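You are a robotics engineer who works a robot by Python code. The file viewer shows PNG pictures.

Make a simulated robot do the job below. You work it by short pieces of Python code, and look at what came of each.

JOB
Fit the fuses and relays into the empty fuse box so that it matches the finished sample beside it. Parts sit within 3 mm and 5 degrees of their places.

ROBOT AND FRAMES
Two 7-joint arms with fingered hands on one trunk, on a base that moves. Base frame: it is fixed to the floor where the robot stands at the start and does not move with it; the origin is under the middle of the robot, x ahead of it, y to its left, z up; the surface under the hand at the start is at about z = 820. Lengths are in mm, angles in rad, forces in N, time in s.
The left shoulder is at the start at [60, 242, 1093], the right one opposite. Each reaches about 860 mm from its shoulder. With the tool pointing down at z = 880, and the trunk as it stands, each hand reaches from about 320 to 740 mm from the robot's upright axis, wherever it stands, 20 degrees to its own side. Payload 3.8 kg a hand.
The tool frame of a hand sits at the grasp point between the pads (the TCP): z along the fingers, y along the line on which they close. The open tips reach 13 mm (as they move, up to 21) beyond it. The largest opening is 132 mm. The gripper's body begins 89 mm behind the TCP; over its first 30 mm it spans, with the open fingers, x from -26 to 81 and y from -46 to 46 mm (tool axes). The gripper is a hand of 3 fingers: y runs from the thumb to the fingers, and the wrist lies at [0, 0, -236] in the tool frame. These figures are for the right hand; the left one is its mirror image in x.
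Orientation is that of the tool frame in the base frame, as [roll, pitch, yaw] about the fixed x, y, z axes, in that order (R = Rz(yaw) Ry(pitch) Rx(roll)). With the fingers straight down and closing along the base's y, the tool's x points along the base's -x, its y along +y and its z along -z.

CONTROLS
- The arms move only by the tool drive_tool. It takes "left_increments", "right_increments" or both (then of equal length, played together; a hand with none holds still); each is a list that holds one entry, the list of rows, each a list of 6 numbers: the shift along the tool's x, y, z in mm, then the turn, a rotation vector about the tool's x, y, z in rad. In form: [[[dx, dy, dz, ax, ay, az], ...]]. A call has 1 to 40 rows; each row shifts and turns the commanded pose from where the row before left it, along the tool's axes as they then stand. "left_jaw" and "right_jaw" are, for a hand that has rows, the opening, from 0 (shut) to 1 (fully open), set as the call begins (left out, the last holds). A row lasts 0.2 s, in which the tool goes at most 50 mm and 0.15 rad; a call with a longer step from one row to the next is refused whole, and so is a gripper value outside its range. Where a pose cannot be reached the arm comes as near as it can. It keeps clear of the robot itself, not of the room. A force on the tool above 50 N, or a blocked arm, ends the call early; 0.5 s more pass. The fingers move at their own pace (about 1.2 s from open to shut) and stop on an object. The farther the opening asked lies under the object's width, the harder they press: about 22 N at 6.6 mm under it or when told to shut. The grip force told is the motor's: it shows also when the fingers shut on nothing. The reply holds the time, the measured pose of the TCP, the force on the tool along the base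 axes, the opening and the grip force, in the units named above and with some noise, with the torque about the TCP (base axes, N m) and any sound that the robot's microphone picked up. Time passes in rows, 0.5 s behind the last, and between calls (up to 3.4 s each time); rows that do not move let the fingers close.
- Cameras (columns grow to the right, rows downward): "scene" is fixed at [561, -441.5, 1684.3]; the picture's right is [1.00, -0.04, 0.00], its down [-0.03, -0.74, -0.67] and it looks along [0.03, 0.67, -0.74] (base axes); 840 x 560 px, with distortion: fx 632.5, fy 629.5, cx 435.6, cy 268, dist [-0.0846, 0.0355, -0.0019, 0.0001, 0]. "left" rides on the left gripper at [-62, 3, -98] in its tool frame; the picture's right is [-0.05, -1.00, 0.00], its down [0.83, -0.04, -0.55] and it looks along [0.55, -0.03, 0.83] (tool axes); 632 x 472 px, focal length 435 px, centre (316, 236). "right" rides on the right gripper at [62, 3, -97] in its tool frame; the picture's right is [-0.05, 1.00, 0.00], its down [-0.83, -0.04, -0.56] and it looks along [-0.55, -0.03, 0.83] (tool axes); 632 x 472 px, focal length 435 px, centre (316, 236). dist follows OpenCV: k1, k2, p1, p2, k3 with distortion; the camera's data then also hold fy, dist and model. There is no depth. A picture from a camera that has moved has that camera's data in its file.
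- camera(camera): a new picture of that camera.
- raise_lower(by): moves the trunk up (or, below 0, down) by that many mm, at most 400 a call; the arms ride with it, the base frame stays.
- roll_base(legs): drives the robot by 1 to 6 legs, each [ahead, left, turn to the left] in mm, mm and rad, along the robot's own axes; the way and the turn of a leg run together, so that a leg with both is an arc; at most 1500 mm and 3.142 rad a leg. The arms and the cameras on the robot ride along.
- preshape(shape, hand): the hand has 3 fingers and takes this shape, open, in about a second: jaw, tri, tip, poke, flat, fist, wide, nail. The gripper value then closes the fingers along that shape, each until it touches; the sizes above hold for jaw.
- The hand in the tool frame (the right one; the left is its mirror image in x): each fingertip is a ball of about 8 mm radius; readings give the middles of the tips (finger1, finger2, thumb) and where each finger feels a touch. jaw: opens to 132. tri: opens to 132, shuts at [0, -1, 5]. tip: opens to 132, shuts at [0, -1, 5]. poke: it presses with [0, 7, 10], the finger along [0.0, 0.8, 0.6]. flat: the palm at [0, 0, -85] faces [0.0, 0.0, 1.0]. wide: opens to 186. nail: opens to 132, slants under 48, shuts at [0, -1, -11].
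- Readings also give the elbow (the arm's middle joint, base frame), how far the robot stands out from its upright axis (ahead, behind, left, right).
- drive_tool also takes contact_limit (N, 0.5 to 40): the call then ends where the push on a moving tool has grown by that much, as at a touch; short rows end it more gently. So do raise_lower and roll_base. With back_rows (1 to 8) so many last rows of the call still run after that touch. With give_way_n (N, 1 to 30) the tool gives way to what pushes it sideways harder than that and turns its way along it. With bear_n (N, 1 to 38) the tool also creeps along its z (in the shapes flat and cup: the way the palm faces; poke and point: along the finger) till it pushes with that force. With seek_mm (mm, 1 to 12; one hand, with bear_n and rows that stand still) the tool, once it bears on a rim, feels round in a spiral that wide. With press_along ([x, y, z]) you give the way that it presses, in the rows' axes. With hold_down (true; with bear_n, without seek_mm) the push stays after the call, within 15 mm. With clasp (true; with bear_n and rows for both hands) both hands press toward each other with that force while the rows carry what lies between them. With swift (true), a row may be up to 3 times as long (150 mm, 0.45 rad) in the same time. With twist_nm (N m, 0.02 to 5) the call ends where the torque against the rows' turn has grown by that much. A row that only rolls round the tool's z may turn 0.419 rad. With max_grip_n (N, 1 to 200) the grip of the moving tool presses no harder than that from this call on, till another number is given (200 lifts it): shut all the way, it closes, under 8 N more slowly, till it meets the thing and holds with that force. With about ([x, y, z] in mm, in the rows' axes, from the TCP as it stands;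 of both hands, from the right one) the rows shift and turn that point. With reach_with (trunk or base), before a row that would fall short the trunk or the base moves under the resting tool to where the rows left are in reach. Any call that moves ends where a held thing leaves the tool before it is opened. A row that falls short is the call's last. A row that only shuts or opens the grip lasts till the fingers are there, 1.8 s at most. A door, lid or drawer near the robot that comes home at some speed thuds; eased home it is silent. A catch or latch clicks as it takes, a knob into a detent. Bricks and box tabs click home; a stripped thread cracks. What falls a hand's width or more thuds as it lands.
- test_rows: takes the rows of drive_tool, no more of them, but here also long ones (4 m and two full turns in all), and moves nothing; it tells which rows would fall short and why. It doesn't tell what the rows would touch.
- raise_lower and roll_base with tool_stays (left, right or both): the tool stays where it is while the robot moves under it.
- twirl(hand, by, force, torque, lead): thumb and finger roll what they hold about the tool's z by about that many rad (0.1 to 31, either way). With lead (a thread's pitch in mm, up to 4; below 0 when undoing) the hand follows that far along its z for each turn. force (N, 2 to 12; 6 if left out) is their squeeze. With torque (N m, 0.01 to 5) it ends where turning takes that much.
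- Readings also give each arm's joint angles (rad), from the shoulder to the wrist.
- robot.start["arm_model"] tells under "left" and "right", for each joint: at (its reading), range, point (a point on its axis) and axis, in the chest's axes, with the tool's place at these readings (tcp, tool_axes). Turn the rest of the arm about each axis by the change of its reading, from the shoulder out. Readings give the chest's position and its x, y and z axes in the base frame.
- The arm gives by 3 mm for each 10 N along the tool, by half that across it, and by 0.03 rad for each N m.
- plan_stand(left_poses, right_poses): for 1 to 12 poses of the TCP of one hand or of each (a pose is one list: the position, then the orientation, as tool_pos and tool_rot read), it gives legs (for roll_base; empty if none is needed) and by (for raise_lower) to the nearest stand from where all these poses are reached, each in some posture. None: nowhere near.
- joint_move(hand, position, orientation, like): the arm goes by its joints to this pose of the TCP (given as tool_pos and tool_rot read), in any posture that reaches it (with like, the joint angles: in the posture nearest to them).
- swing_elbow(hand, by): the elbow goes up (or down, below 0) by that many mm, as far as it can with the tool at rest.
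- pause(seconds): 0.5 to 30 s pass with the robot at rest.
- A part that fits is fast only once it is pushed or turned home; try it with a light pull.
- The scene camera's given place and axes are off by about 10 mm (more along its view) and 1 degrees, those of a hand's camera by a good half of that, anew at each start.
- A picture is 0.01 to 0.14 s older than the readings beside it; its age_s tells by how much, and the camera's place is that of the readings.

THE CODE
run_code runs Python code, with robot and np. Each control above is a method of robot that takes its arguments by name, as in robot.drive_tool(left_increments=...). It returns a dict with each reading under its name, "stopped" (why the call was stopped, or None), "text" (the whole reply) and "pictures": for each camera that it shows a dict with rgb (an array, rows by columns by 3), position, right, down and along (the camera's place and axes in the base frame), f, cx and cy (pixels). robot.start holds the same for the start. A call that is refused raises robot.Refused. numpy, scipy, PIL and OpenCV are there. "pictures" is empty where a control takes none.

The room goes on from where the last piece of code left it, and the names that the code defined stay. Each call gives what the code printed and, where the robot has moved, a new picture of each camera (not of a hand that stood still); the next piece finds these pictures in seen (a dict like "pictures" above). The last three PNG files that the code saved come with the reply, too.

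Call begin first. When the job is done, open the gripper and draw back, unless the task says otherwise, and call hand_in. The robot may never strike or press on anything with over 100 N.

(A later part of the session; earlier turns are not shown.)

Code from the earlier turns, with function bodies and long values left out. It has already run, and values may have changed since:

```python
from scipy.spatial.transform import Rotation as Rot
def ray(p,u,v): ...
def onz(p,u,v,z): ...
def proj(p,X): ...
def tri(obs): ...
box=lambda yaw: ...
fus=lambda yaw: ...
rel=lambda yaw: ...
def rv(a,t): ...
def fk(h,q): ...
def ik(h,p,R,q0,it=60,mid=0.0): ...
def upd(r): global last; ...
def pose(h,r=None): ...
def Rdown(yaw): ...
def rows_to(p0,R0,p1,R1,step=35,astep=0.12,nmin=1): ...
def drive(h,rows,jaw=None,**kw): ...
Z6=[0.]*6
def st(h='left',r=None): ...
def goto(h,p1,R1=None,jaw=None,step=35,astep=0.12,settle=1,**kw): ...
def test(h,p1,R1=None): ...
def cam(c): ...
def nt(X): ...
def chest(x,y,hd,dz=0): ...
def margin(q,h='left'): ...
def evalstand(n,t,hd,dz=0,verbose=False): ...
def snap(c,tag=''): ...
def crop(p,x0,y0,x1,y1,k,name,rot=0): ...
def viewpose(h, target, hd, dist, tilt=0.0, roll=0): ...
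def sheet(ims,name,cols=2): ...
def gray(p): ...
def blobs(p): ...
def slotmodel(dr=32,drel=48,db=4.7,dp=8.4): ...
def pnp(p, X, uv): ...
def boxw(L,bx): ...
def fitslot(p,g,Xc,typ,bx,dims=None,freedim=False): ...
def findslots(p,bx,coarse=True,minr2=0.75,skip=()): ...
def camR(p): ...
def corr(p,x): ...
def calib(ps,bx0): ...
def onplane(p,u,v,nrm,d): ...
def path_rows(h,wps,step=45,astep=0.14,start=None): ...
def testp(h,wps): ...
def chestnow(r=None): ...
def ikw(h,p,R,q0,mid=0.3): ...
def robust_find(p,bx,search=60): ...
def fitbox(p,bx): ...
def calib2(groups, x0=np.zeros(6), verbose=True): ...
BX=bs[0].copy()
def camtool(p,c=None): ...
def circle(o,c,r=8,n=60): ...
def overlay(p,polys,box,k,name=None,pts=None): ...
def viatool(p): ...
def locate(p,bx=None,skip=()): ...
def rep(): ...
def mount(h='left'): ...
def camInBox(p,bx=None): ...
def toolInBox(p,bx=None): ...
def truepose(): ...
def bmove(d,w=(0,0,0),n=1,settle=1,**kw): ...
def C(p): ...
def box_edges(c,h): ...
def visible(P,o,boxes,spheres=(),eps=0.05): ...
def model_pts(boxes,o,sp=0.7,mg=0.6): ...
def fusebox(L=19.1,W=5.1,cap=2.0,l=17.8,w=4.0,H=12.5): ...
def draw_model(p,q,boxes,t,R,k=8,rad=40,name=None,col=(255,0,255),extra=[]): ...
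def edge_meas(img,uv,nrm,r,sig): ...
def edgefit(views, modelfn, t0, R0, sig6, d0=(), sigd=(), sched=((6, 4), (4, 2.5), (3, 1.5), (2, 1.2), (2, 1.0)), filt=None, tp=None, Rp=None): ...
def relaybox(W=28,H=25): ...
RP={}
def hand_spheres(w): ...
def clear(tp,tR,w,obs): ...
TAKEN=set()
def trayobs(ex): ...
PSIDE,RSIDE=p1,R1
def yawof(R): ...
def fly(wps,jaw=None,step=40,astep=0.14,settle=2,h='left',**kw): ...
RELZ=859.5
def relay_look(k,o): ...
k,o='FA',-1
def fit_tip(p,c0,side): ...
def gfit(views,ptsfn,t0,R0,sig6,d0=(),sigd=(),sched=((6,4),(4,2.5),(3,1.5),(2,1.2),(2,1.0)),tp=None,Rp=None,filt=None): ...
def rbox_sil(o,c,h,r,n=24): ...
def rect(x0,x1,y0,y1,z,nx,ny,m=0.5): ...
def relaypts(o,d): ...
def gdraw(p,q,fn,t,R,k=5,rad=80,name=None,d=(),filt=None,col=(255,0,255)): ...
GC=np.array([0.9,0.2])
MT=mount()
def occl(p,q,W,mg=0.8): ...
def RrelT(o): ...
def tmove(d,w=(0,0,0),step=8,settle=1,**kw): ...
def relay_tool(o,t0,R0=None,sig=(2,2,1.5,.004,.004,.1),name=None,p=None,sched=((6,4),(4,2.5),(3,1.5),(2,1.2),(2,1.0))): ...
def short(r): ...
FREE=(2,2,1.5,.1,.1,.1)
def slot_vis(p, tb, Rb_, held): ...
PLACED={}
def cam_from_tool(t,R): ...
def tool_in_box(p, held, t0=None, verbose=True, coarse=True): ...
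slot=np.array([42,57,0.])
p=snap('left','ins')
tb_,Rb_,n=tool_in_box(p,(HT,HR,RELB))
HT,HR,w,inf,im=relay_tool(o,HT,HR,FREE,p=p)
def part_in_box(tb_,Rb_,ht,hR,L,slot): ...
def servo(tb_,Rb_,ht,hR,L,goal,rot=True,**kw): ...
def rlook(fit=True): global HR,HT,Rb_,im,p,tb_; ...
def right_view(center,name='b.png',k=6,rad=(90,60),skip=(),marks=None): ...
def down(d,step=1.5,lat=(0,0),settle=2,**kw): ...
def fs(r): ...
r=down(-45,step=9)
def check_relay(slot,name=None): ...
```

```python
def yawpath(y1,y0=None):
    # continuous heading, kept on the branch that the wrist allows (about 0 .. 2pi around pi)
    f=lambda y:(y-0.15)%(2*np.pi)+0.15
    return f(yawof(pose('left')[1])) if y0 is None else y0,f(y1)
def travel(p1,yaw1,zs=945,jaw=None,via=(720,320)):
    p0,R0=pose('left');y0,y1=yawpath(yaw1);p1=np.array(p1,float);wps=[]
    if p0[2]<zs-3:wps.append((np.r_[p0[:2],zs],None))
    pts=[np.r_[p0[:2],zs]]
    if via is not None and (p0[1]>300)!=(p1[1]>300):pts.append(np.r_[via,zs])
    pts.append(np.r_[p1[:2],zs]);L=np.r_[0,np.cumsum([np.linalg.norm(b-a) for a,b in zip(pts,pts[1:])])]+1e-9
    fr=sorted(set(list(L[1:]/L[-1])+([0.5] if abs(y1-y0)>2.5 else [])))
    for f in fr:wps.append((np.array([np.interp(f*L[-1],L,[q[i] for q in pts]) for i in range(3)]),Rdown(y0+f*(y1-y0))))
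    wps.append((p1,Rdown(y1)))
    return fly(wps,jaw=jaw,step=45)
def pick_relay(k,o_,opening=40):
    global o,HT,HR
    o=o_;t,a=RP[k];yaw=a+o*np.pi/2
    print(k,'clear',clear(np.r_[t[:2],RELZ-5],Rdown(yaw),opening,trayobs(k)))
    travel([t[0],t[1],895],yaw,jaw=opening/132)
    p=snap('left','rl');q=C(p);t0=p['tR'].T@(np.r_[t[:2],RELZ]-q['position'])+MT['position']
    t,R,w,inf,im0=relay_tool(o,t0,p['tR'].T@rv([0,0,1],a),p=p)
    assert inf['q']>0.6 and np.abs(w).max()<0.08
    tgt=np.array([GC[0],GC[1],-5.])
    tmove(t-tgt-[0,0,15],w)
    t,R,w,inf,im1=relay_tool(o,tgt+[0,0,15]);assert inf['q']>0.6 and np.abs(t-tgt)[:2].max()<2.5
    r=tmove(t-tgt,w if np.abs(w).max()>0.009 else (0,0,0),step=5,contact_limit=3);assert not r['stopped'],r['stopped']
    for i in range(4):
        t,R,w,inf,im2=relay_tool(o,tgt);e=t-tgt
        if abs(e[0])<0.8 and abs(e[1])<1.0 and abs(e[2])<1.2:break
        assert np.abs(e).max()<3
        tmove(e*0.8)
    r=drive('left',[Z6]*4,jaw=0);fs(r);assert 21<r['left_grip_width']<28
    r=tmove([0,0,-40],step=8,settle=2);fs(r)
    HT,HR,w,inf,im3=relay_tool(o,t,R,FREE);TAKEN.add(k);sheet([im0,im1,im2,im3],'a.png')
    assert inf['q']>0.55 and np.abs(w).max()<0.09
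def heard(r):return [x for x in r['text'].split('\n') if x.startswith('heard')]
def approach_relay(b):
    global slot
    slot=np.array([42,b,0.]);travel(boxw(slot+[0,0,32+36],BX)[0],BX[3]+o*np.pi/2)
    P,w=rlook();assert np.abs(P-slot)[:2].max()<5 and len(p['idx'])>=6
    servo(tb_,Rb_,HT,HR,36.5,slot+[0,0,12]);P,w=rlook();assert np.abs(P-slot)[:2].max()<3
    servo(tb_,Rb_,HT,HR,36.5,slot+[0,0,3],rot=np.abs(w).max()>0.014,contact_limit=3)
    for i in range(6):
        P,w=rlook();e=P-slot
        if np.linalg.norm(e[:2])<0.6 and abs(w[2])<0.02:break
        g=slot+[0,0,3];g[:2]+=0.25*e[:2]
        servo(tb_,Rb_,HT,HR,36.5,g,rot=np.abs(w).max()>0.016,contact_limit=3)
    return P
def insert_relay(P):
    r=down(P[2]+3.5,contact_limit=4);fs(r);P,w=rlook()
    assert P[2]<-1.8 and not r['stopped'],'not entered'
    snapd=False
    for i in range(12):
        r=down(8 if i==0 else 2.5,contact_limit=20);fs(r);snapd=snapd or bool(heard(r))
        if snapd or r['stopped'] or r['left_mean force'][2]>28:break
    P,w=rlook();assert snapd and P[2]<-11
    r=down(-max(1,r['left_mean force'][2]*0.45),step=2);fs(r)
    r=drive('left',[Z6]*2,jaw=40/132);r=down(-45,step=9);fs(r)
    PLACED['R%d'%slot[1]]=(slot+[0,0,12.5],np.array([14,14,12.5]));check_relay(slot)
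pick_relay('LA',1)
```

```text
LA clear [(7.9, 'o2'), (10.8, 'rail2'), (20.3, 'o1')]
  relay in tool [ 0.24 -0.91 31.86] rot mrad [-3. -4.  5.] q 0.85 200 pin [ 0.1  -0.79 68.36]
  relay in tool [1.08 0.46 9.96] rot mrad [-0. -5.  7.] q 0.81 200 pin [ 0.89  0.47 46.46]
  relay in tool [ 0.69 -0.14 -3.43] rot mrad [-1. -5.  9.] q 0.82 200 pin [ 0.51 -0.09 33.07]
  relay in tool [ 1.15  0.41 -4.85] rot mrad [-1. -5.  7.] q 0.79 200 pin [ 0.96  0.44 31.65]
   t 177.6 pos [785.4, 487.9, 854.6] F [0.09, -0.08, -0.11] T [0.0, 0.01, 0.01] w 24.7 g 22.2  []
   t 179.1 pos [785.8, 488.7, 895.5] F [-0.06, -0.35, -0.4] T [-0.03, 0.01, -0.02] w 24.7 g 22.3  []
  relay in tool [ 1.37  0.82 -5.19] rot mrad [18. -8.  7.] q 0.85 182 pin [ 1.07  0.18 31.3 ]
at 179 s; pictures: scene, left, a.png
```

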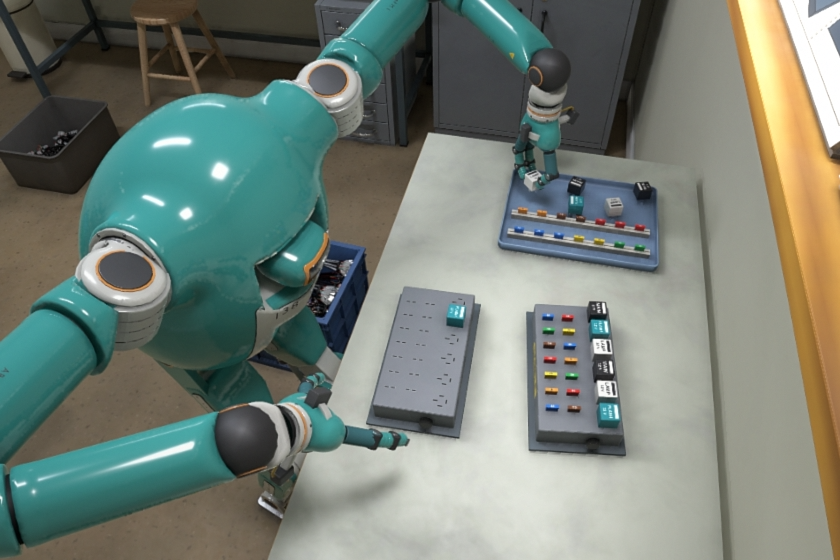

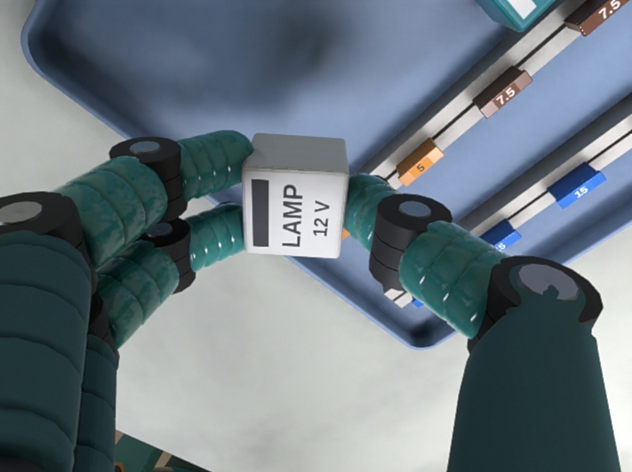

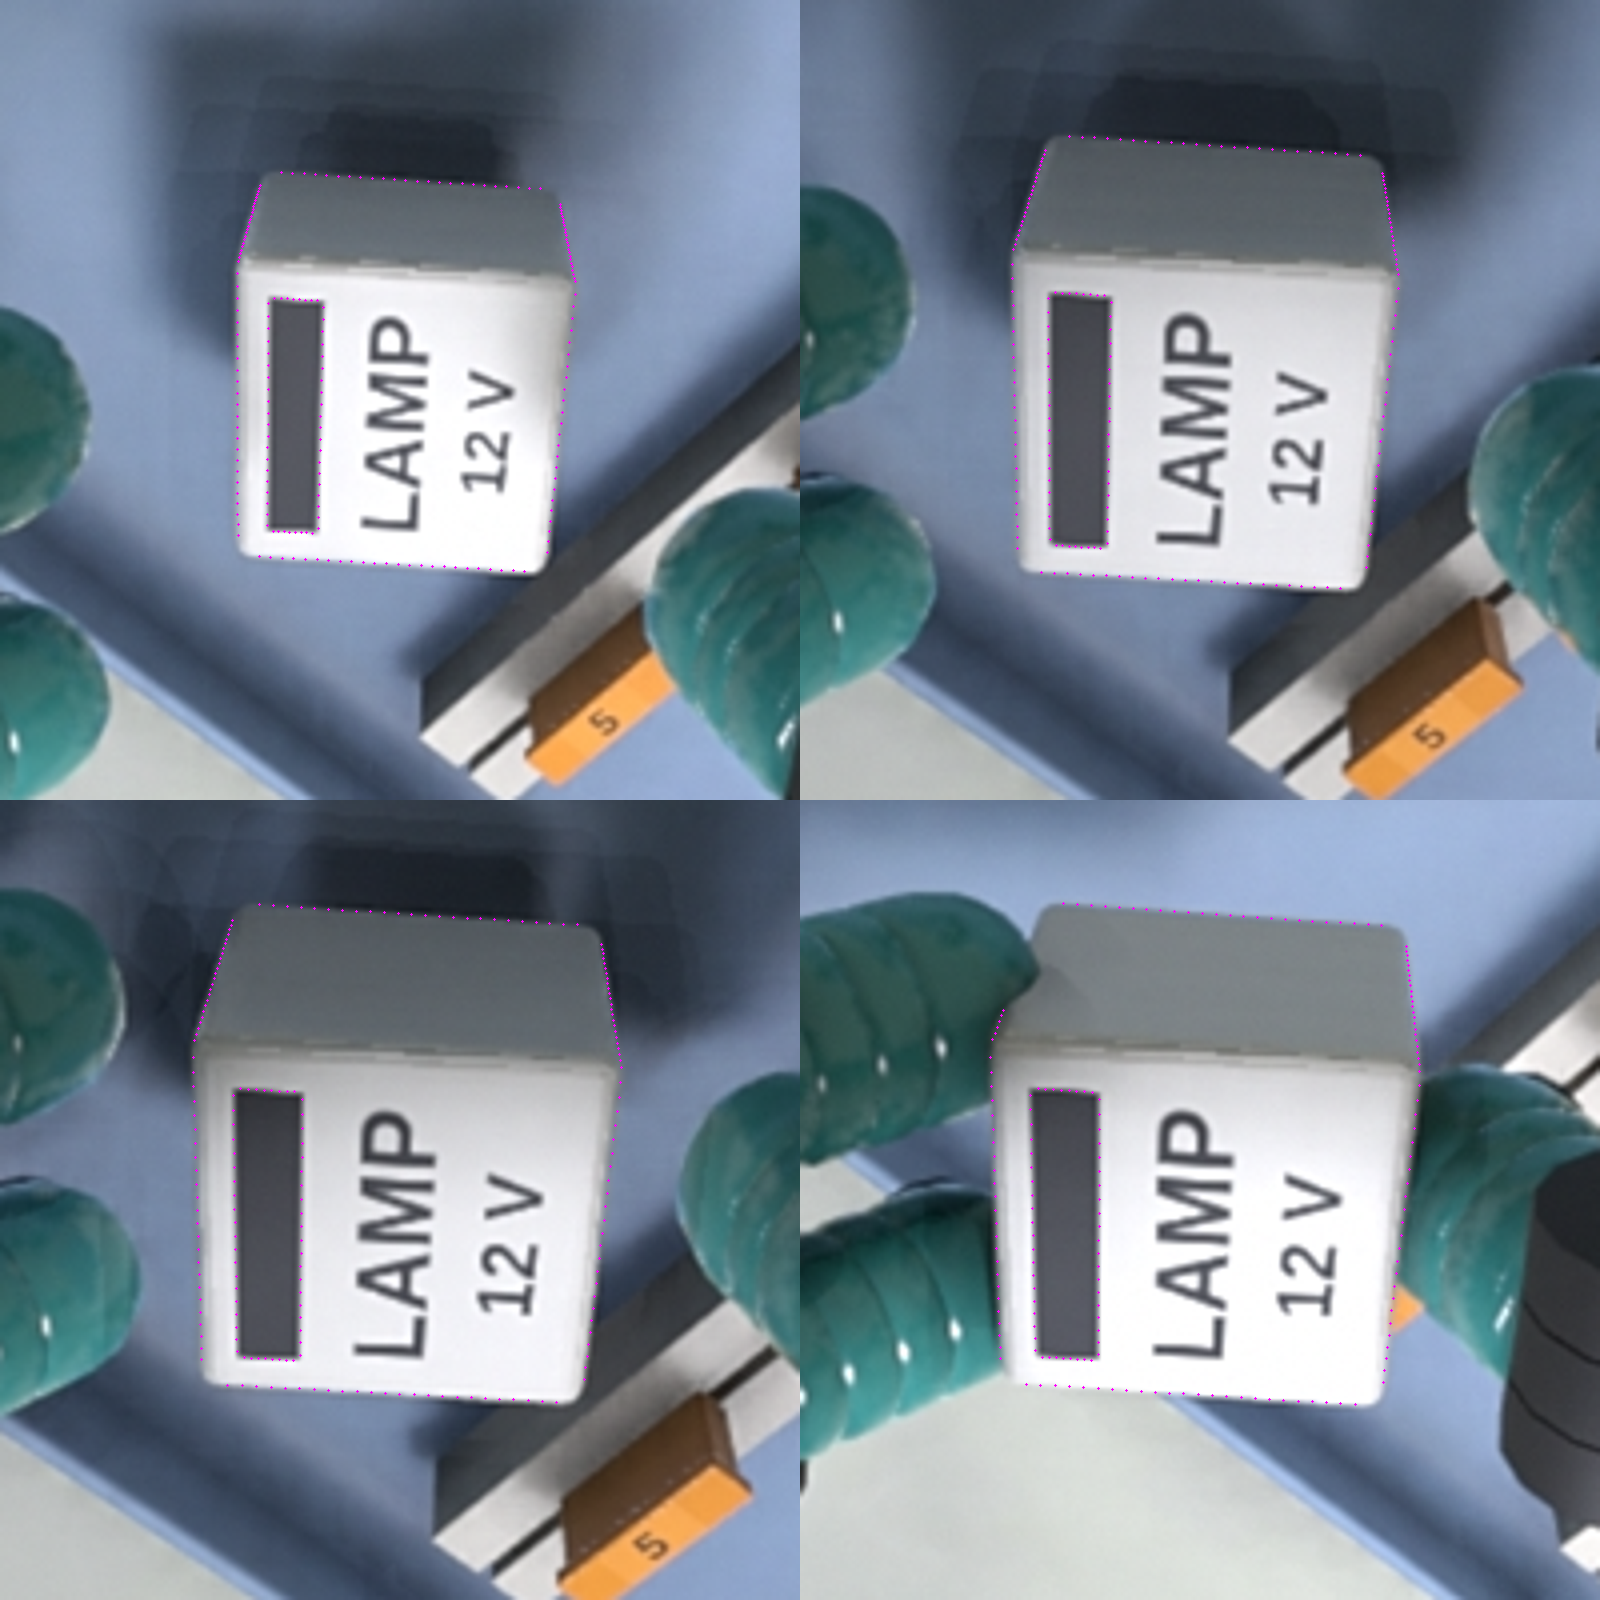

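```python
P=approach_relay(19);right_view(slot+[0,0,15]);
```

```text
tool in box [39.56 17.83 66.32] vs read [-1.2  -0.66 -0.55] drot [ 2.2  0.5 -1. ] slots 16 / 38 rms 0.08
  relay in tool [ 1.2   0.08 -4.95] rot mrad [ 15. -14.   1.] q 0.85 183 pin [ 0.7  -0.46 31.54]
  TIP err [-2.73 -0.35 34.78] rot mrad [-10.   9.  -6.]
  tool in box [42.08 17.77 43.96] vs read [-0.44 -0.04 -0.21] drot [ 1.3 -0.4  0.2] slots 12 / 34 rms 0.08
  relay in tool [ 1.17  0.06 -5.03] rot mrad [ 13. -15.   2.] q 0.86 183 pin [ 0.63 -0.43 31.47]
  TIP err [ 0.03 -0.22 12.5 ] rot mrad [-3.  2. -6.]
  tool in box [41.68 18.44 34.04] vs read [-1.24 -0.37 -1.27] drot [1.1 1.2 0.6] slots 13 / 33 rms 0.09
  relay in tool [ 1.13  0.05 -5.09] rot mrad [ 12. -15.   2.] q 0.78 183 pin [ 0.6  -0.39 31.4 ]
  TIP err [-0.33  0.42  2.64] rot mrad [-3.  0. -6.]
at 185 s; pictures: scene, left, b.png
```

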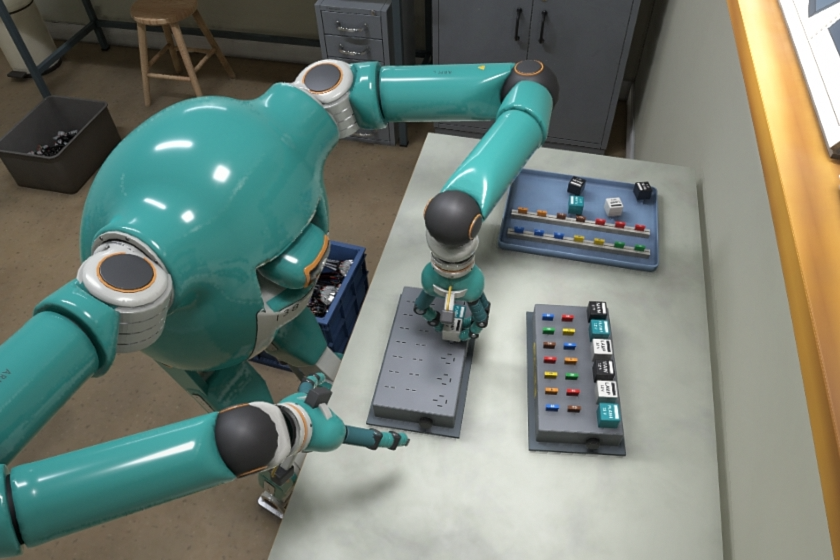

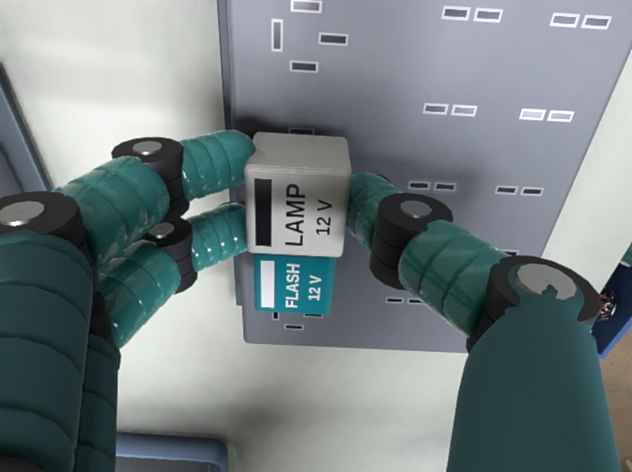

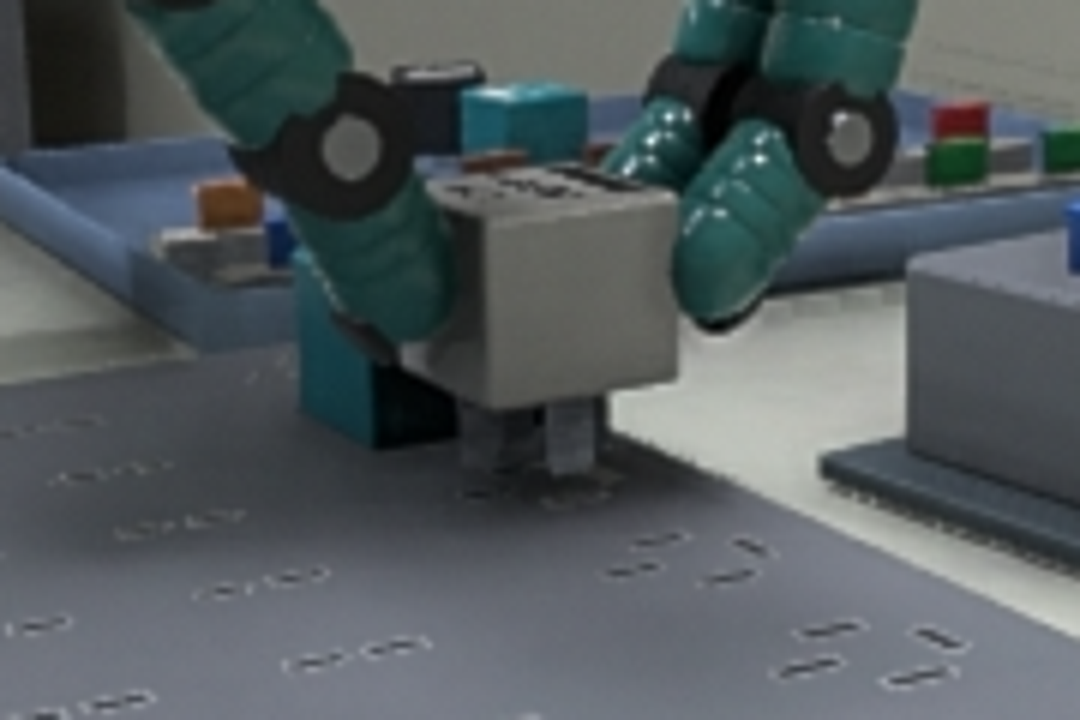

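```python
insert_relay(P)
```

```text
t 186.9 pos [606.3, 132.0, 895.5] F [-0.06, 0.64, 1.33] T [-0.02, -0.01, 0.01] w 23.6 g 22.5  []
  tool in box [41.77 17.97 28.23] vs read [-1.22 -1.03 -0.95] drot [ 2.3  1.  -1. ] slots 14 / 33 rms 0.09
  relay in tool [ 1.07  0.03 -5.27] rot mrad [12. -9.  2.] q 0.8 183 pin [ 0.75 -0.39 31.22]
  TIP err [-0.21  0.08 -2.99] rot mrad [ 3. -2. -6.]
   t 188.9 pos [604.7, 131.5, 891.0] F [-0.21, 1.05, 9.81] T [0.02, 0.01, 0.0] w 23.9 g 22.1  []
   t 189.9 pos [605.2, 131.1, 890.3] F [0.32, -0.16, 11.52] T [0.06, -0.02, -0.03] w 25.0 g 22.1  []
   t 190.9 pos [605.5, 130.6, 888.6] F [-0.1, 0.87, 15.35] T [0.02, 0.0, 0.02] w 25.6 g 22.4  []
   t 191.9 pos [604.1, 132.2, 884.8] F [0.54, 0.49, 12.62] T [0.03, -0.02, 0.0] w 25.7 g 21.8  ['heard: snap']
  tool in box [41.62 17.79 18.02] vs read [-0.99 -0.89 -0.45] drot [ 2.7 -1.1  0.6] slots 15 / 33 rms 0.1
  relay in tool [ 1.2   0.53 -6.19] rot mrad [31. 19. -0.] q 0.73 182 pin [ 1.89 -0.6  30.29]
  TIP err [ -0.48   0.9  -12.26] rot mrad [26. 15. -3.]
   t 193.0 pos [605.0, 132.3, 884.5] F [-0.58, -0.8, 0.22] T [-0.07, -0.01, 0.0] w 25.8 g 22.2  []
   t 195.9 pos [605.2, 132.4, 929.6] F [-0.03, -0.28, 0.22] T [0.01, 0.03, 0.01] w 39.9 g 0.0  []
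  tool in box [42.04 19.15 62.97] vs read [-0.89 -0.23 -0.67] drot [ 1.8  0.5 -1.7] slots 14 / 36 rms 0.08
  seated relay top err [-0.   -0.37 -0.24] rot [16. -2. -6.] 0.92
at 196 s; pictures: scene, left
```

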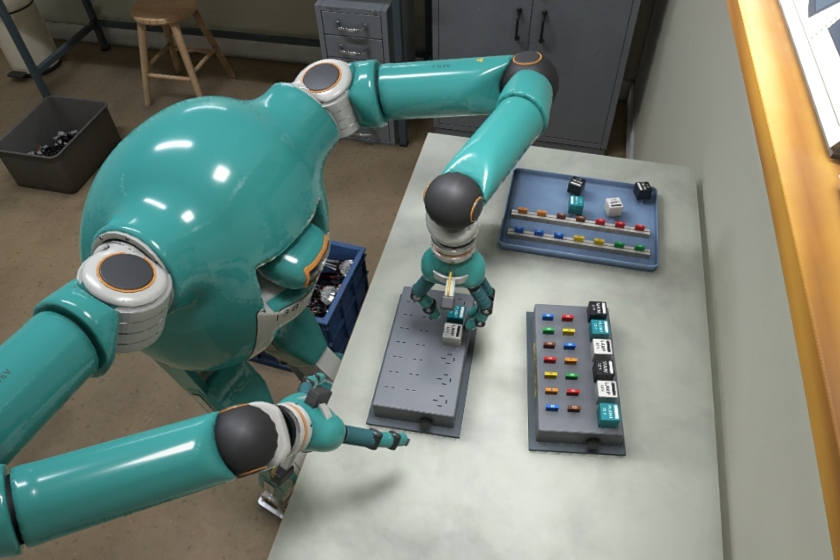

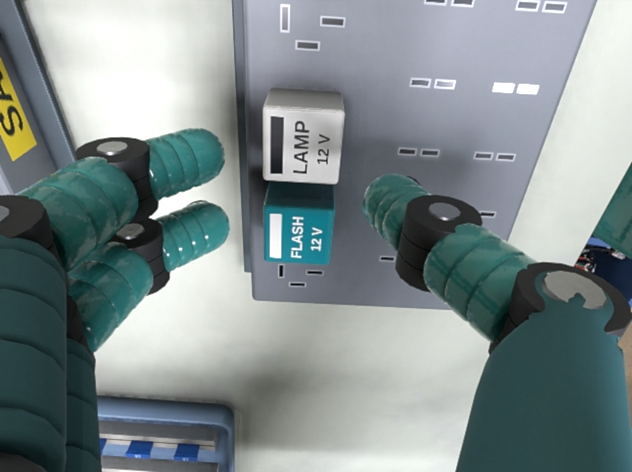

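```python
fly([(PSIDE+[10,-90,15],RSIDE)],h='right');st('right')
pick_relay('FB',1)
P=approach_relay(-95);right_view(slot+[0,0,15]);
```

```text
t 197.0 right [475.2, -115.7, 944.2] [3.137, 0.723, -2.196] F [0.2, 0.2, -0.4] w 131.9 g 0.0 q [1.627, 1.892, -1.314, 2.162, 2.407, -0.89, -2.681]  
FB clear [(9.7, 'LB'), (10.3, 'n3'), (10.9, 'rail2')]
  relay in tool [ 1.71 -2.13 37.34] rot mrad [-1.  2. -9.] q 0.82 200 pin [ 1.79 -2.12 73.84]
  relay in tool [2.06 0.12 9.61] rot mrad [ 1. -1. -3.] q 0.84 200 pin [ 2.04  0.09 46.11]
  relay in tool [ 0.9   0.18 -5.06] rot mrad [ 1. -1. -1.] q 0.83 200 pin [ 0.84  0.15 31.44]
   t 207.0 pos [869.4, 457.1, 854.8] F [-0.13, 0.0, 0.34] T [-0.04, 0.02, -0.01] w 24.9 g 22.0  []
   t 208.5 pos [869.3, 456.9, 894.2] F [-0.21, 0.17, 0.09] T [0.03, 0.01, -0.01] w 24.9 g 21.9  []
  relay in tool [ 1.1   0.05 -5.58] rot mrad [16.  3. -1.] q 0.87 183 pin [ 1.22 -0.53 30.91]
  tool in box [ 41.82 -95.08  66.36] vs read [-0.39 -0.16  0.02] drot [ 3.  -0.4  0.2] slots 24 / 24 rms 0.09
  relay in tool [ 1.09 -0.1  -5.46] rot mrad [-0.  4. -3.] q 0.77 182 pin [ 1.25 -0.09 31.04]
  TIP err [-0.31  1.2  35.32] rot mrad [6. 1. 6.]
  tool in box [ 42.84 -96.75  43.3 ] vs read [ 0.01  0.13 -0.18] drot [ 2.6  1.  -0.3] slots 21 / 23 rms 0.09
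  relay in tool [ 0.96 -0.13 -5.66] rot mrad [-3. -9.  2.] q 0.8 183 pin [ 0.62 -0.03 30.84]
  TIP err [ 0.74 -1.1  12.46] rot mrad [-8. -1. -6.]
  tool in box [ 41.65 -95.86  34.45] vs read [-0.37  0.38 -1.05] drot [ 1.   0.5 -0.3] slots 22 / 24 rms 0.09
  relay in tool [ 1.01 -0.1  -5.64] rot mrad [ 11. -11.   1.] q 0.73 183 pin [ 0.62 -0.49 30.86]
  TIP err [-0.9  -0.2   3.59] rot mrad [-9. 13. -6.]
  tool in box [ 42.7  -95.82  33.24] vs read [-0.31 -0.89 -0.55] drot [ 2.6  0.8 -1.9] slots 22 / 24 rms 0.08
  relay in tool [ 1.02 -0.09 -5.62] rot mrad [ 11. -11.   1.] q 0.72 183 pin [ 0.62 -0.5  30.88]
  TIP err [ 0.14 -0.16  2.36] rot mrad [-10.  13.  -5.]
at 217 s; pictures: scene, right, left, a.png, b.png
```

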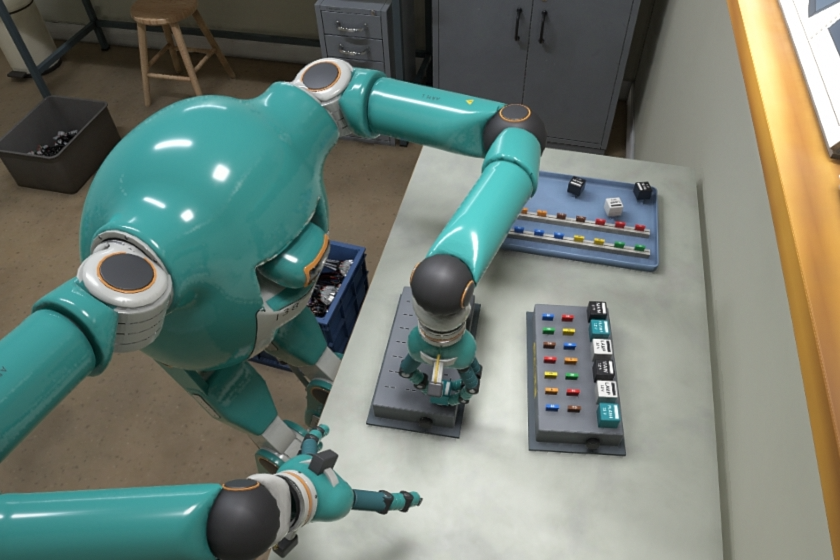

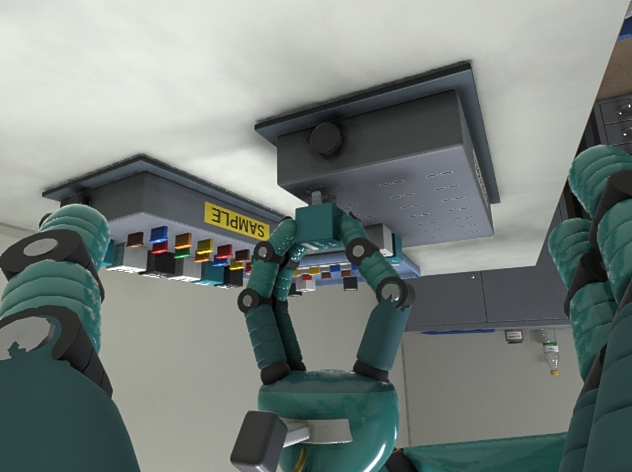

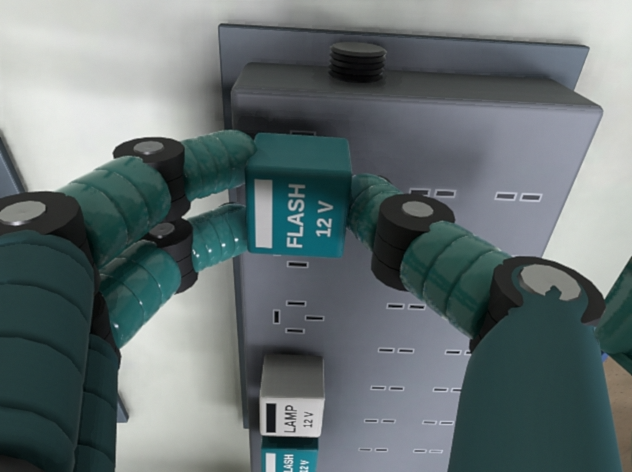

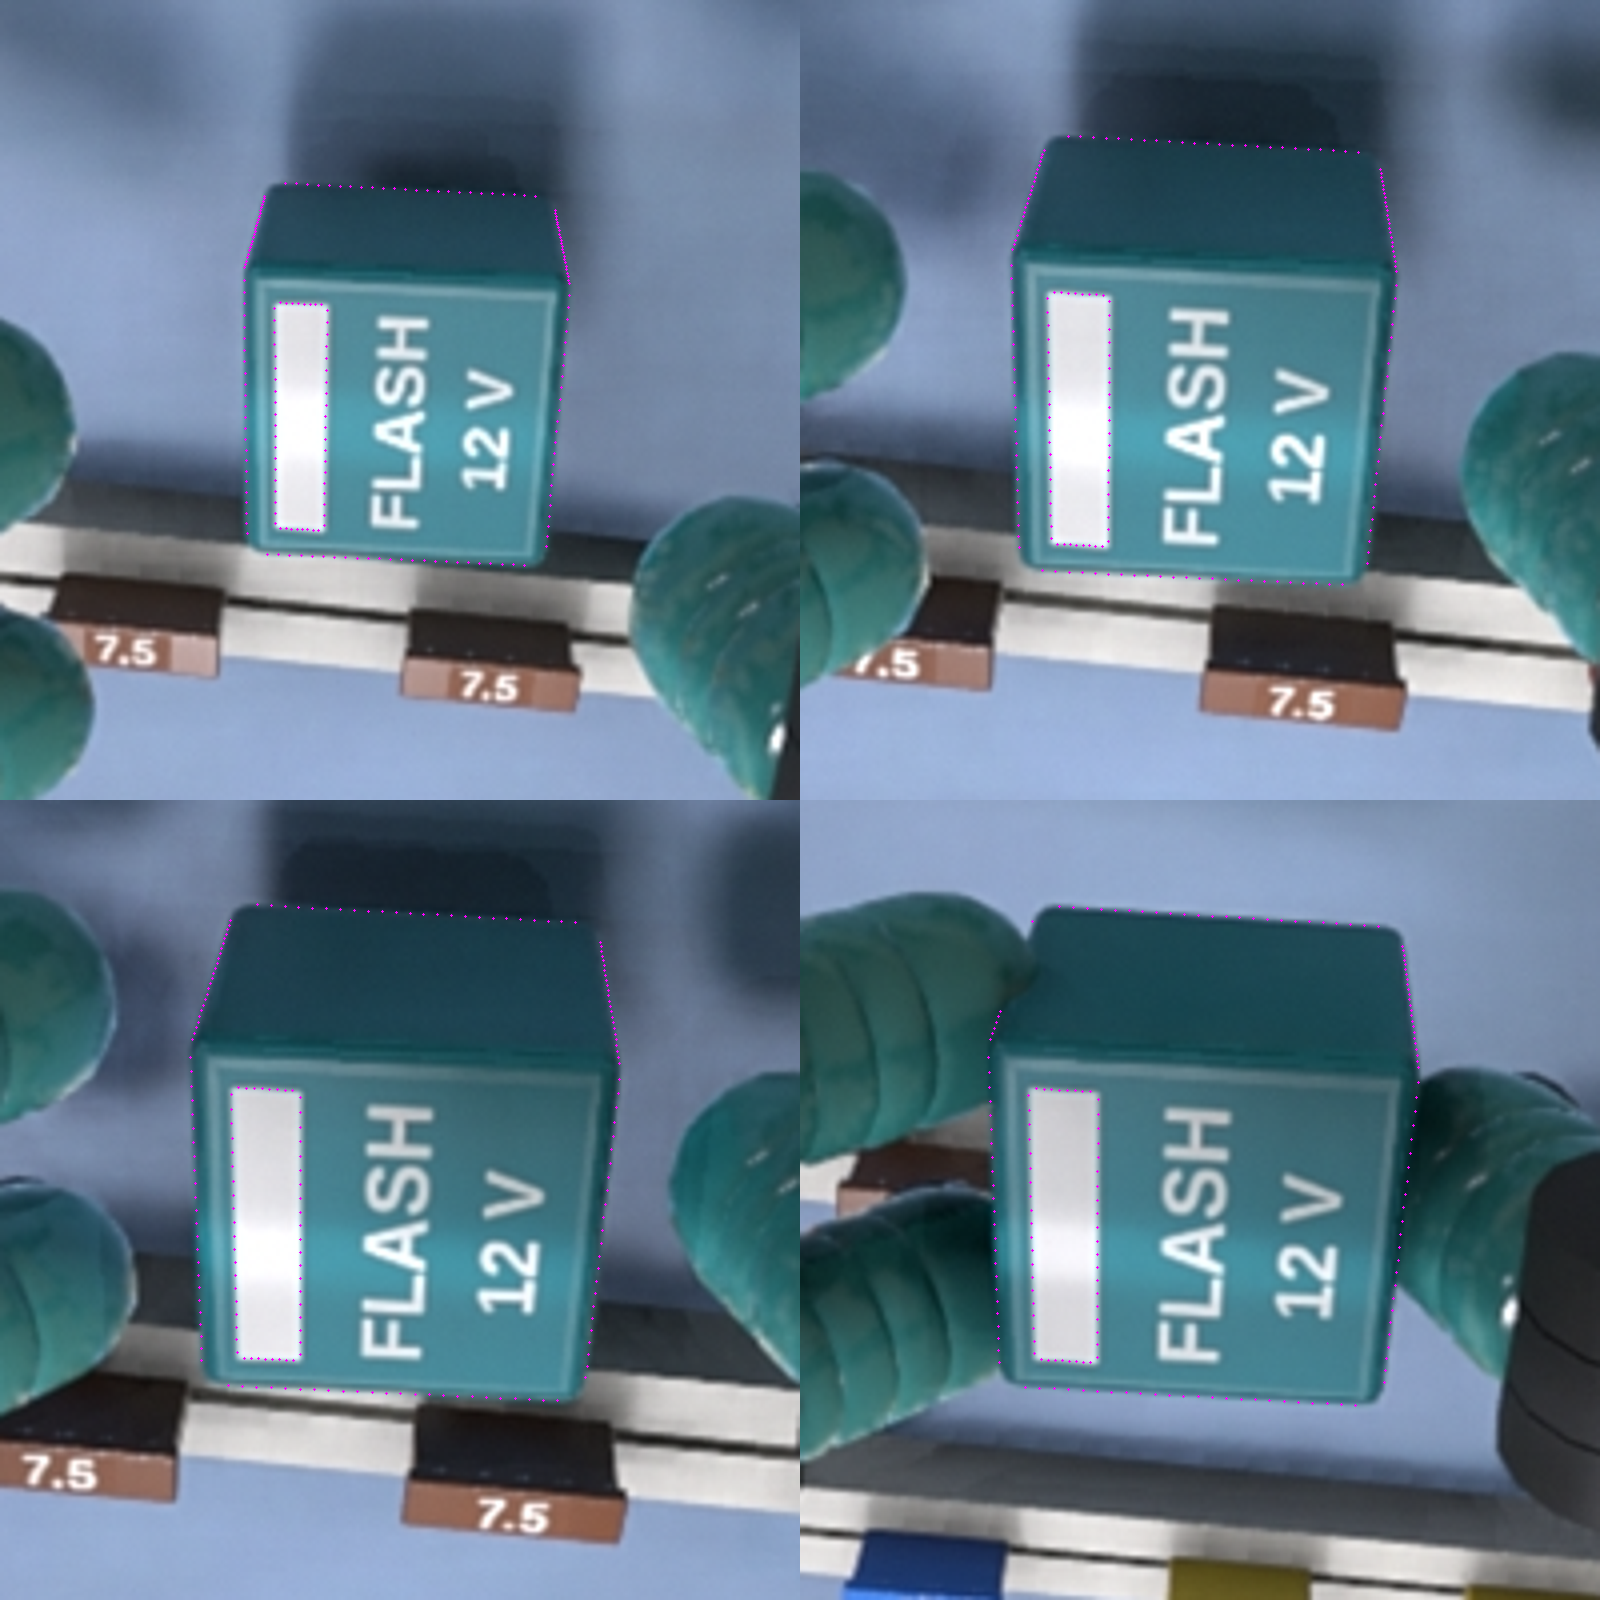

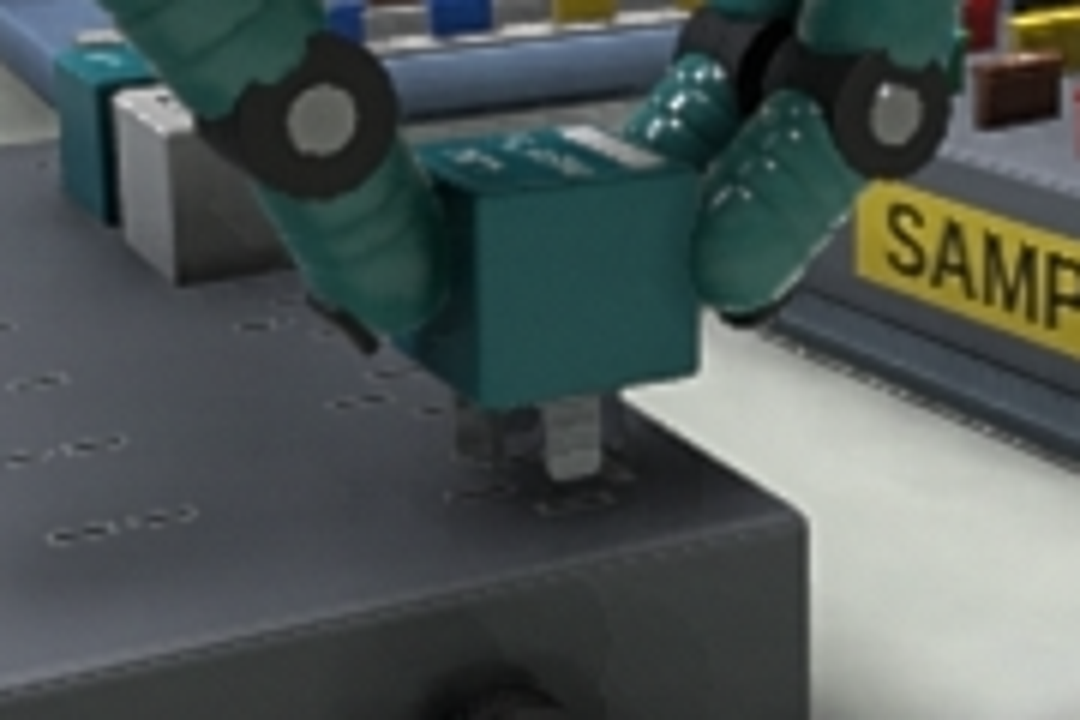

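```python
insert_relay(P)
pick_relay('MA',-1)
P=approach_relay(95)
import os;os.remove('a.png')
```

```text
t 218.2 pos [583.0, 20.0, 893.8] F [-0.19, 0.47, 1.31] T [0.06, 0.01, 0.01] w 24.9 g 22.1  []
  tool in box [ 42.86 -95.74  27.43] vs read [-0.89  0.34 -0.88] drot [ 2.3  1.4 -0.2] slots 21 / 25 rms 0.1
  relay in tool [ 0.97 -0.09 -5.8 ] rot mrad [18. -3.  3.] q 0.78 184 pin [ 0.85 -0.75 30.69]
  TIP err [ 0.04  0.15 -3.26] rot mrad [-2. 20. -7.]
   t 220.0 pos [581.2, 19.4, 889.5] F [0.67, 1.08, 8.62] T [0.05, -0.01, -0.02] w 25.0 g 22.3  []
   t 221.0 pos [582.0, 18.9, 888.9] F [-0.54, 1.6, 12.06] T [0.07, 0.06, 0.02] w 25.2 g 21.8  []
   t 222.0 pos [581.9, 20.5, 888.6] F [-0.91, 1.61, 14.61] T [0.06, 0.03, -0.02] w 25.3 g 22.0  []
   t 223.0 pos [581.9, 19.1, 885.2] F [-0.4, 2.54, 12.78] T [0.05, 0.02, -0.01] w 25.3 g 21.4  ['heard: snap']
  tool in box [ 42.87 -96.22  17.98] vs read [-0.81  0.36 -0.66] drot [1.6 0.1 1.2] slots 17 / 26 rms 0.08
  relay in tool [ 0.78 -0.42 -6.69] rot mrad [12. 20. -1.] q 0.78 183 pin [ 1.51 -0.85 29.8 ]
  TIP err [ -0.02   0.28 -11.82] rot mrad [19. 13. -4.]
   t 224.1 pos [581.6, 20.3, 885.5] F [-0.49, 0.23, 2.78] T [0.04, 0.03, 0.0] w 25.3 g 22.2  []
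   t 227.0 pos [581.4, 21.2, 930.6] F [0.07, 0.16, 0.36] T [-0.01, 0.0, -0.02] w 41.2 g 0.1  []
  tool in box [ 42.33 -95.19  64.25] vs read [-0.57 -0.63 -0.26] drot [ 1.4 -0.5  0.4] slots 27 / 28 rms 0.08
  seated relay top err [ 0.45 -0.42 -0.6 ] rot [25.  1.  5.] 0.79
MA clear [(40.7, 'n3'), (44.9, 'rail2'), (45.2, 'n4')]
  relay in tool [-0.11  1.43 34.31] rot mrad [1. 1. 8.] q 0.75 200 pin [-0.09  1.4  70.81]
  relay in tool [ 1.49 -0.51 10.22] rot mrad [-2.  1.  0.] q 0.77 200 pin [ 1.54 -0.44 46.72]
  relay in tool [ 1.78  0.67 -4.32] rot mrad [-3.  0.  2.] q 0.75 200 pin [ 1.79  0.76 32.18]
  relay in tool [ 0.33  0.15 -4.18] rot mrad [-2.  0.  2.] q 0.76 200 pin [ 0.34  0.24 32.32]
   t 236.1 pos [881.3, 515.2, 854.7] F [0.07, 0.2, 0.14] T [0.02, 0.05, -0.02] w 24.8 g 22.0  []
   t 237.6 pos [881.7, 515.7, 894.2] F [-0.27, -0.17, -0.32] T [0.02, 0.02, -0.02] w 24.8 g 21.5  []
  relay in tool [ 0.38  0.75 -4.7 ] rot mrad [18. -1. 16.] q 0.86 187 pin [ 0.35  0.11 31.8 ]
  tool in box [40.87 95.63 68.12] vs read [-0.15  1.08 -0.8 ] drot [-0.6 -2.1  1. ] slots 17 / 19 rms 0.1
  relay in tool [ 0.4   0.66 -4.49] rot mrad [17.  2. 14.] q 0.83 187 pin [ 0.48  0.06 32.01]
  TIP err [-1.18  0.06 36.11] rot mrad [ -5. -17. -16.]
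  tool in box [43.19 96.58 42.67] vs read [-0.52  0.33 -1.33] drot [-1.5 -2.1  1.4] slots 17 / 17 rms 0.08
  relay in tool [ 0.04  0.71 -5.1 ] rot mrad [29. -9. 12.] q 0.71 189 pin [-0.28 -0.35 31.38]
  TIP err [ 1.17  2.04 11.29] rot mrad [ 15. -17.   4.]
  tool in box [42.17 94.89 35.23] vs read [-0.29  0.78 -0.62] drot [-2.8 -1.6  0.7] slots 17 / 17 rms 0.09
  relay in tool [ 0.    0.31 -4.94] rot mrad [22. -7. 12.] q 0.8 190 pin [-0.25 -0.5  31.55]
  TIP err [-0.33 -0.16  3.69] rot mrad [-3.  9. -6.]
at 244 s; pictures: scene, left
```

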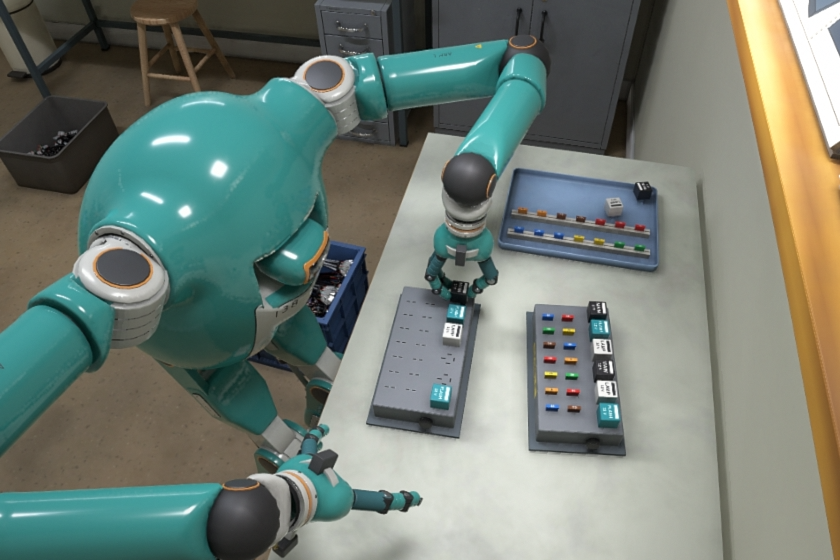

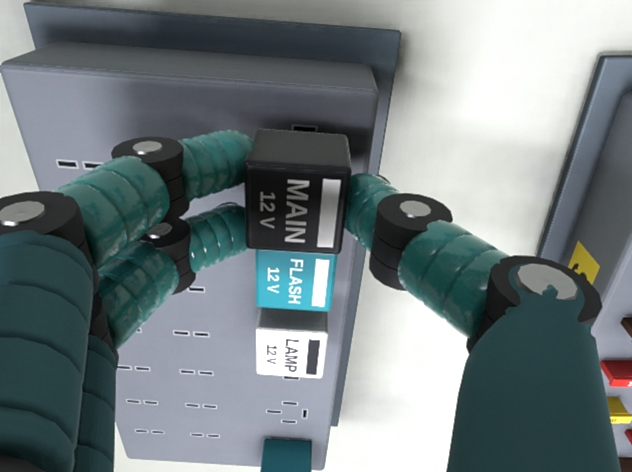

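```python
insert_relay(P)
pick_relay('LB',-1,38)
P=approach_relay(-57)
os.remove('a.png')
```

```text
t 245.6 pos [620.2, 205.4, 894.5] F [1.65, 0.04, 1.51] T [0.02, -0.1, 0.03] w 23.6 g 22.3  []
  tool in box [42.3  94.82 28.2 ] vs read [-0.17  0.98 -0.52] drot [-1.6 -1.4  0.7] slots 17 / 17 rms 0.09
  relay in tool [-0.56 -0.08 -6.17] rot mrad [17. -5. 16.] q 0.76 191 pin [-0.73 -0.72 30.33]
  TIP err [ 0.13  0.27 -2.14] rot mrad [-5. 12. -9.]
   t 247.4 pos [618.4, 203.7, 891.4] F [3.2, 1.34, 10.22] T [0.04, -0.08, -0.05] w 24.3 g 21.5  []
   t 248.4 pos [618.5, 204.9, 889.2] F [1.99, 2.19, 13.55] T [0.06, -0.07, 0.02] w 25.3 g 22.0  []
   t 249.4 pos [619.7, 204.3, 886.6] F [2.7, 2.62, 13.91] T [0.08, -0.08, 0.03] w 25.8 g 22.0  ['heard: snap']
  tool in box [41.66 93.87 19.25] vs read [-0.01  1.19 -0.99] drot [-1.5 -0.2  0.2] slots 15 / 18 rms 0.07
  relay in tool [-0.1   0.14 -6.96] rot mrad [ 38. -33.  17.] q 0.69 192 pin [-1.29 -1.26 29.49]
  TIP err [  0.16  -0.1  -10.28] rot mrad [ 24. -13.  -9.]
Traceback (most recent call last):
  File "code57", line 2, in <module>
    insert_relay(P)
    ~~~~~~~~~~~~^^^
  File "code52", line 57, in insert_relay
    P,w=rlook();assert snapd and P[2]<-11
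                       ^^^^^^^^^^^^^^^^^^
AssertionError
at 249 s; pictures: scene, left
```

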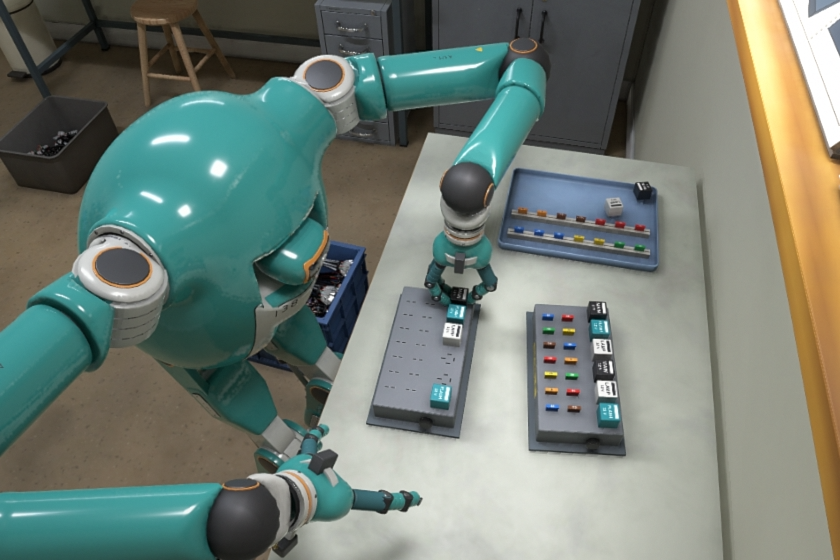

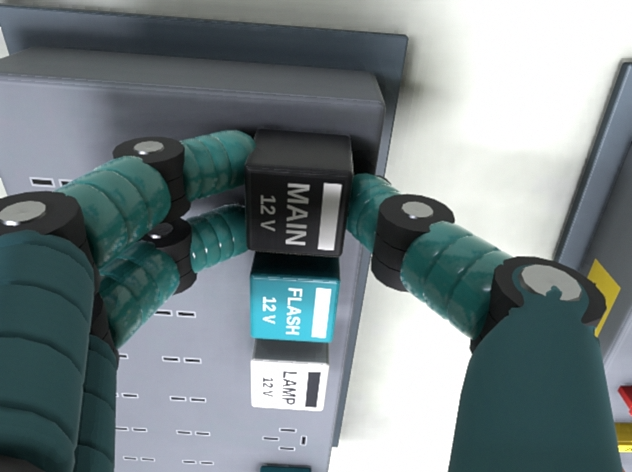

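```python
r=down(2.5,contact_limit=20);fs(r);P,w=rlook()
r=down(-max(1,r['left_mean force'][2]*0.45),step=2);fs(r)
r=drive('left',[Z6]*2,jaw=40/132);r=down(-45,step=9);fs(r)
PLACED['R95']=(slot+[0,0,12.5],np.array([14,14,12.5]));check_relay(slot);check_relay(np.array([42,57,0.]))
```

```text
t 250.4 pos [619.7, 204.9, 885.0] F [1.77, 1.85, 13.54] T [0.02, -0.04, -0.05] w 25.8 g 22.5  []
  tool in box [41.8  94.41 18.18] vs read [-0.29  1.18 -0.21] drot [-2.3 -1.5  0. ] slots 14 / 18 rms 0.1
  relay in tool [-0.22  0.09 -7.06] rot mrad [ 33. -17.  17.] q 0.73 191 pin [-0.84 -1.13 29.41]
  TIP err [  0.17  -0.05 -11.25] rot mrad [  7.  -7. -10.]
   t 251.7 pos [619.4, 204.6, 885.6] F [0.55, -0.42, 0.48] T [0.04, -0.03, -0.04] w 25.7 g 21.9  []
   t 254.6 pos [619.8, 206.0, 931.2] F [-0.09, -0.18, -0.22] T [-0.02, 0.01, -0.04] w 39.6 g 0.0  []
  tool in box [41.16 94.5  63.74] vs read [-0.5   0.15 -0.91] drot [-2.8 -1.9  0.7] slots 19 / 19 rms 0.08
  seated relay top err [-0.04 -1.1  -1.85] rot [13. -3. -6.] 0.69
  tool in box [41.16 94.5  63.74] vs read [-0.5   0.14 -0.91] drot [-2.8 -1.9  0.7] slots 19 / 19 rms 0.08
  seated relay top err [ 0.28 -0.97 -1.6 ] rot [-61.  10.  -4.] 0.79
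at 255 s; pictures: scene, left
```

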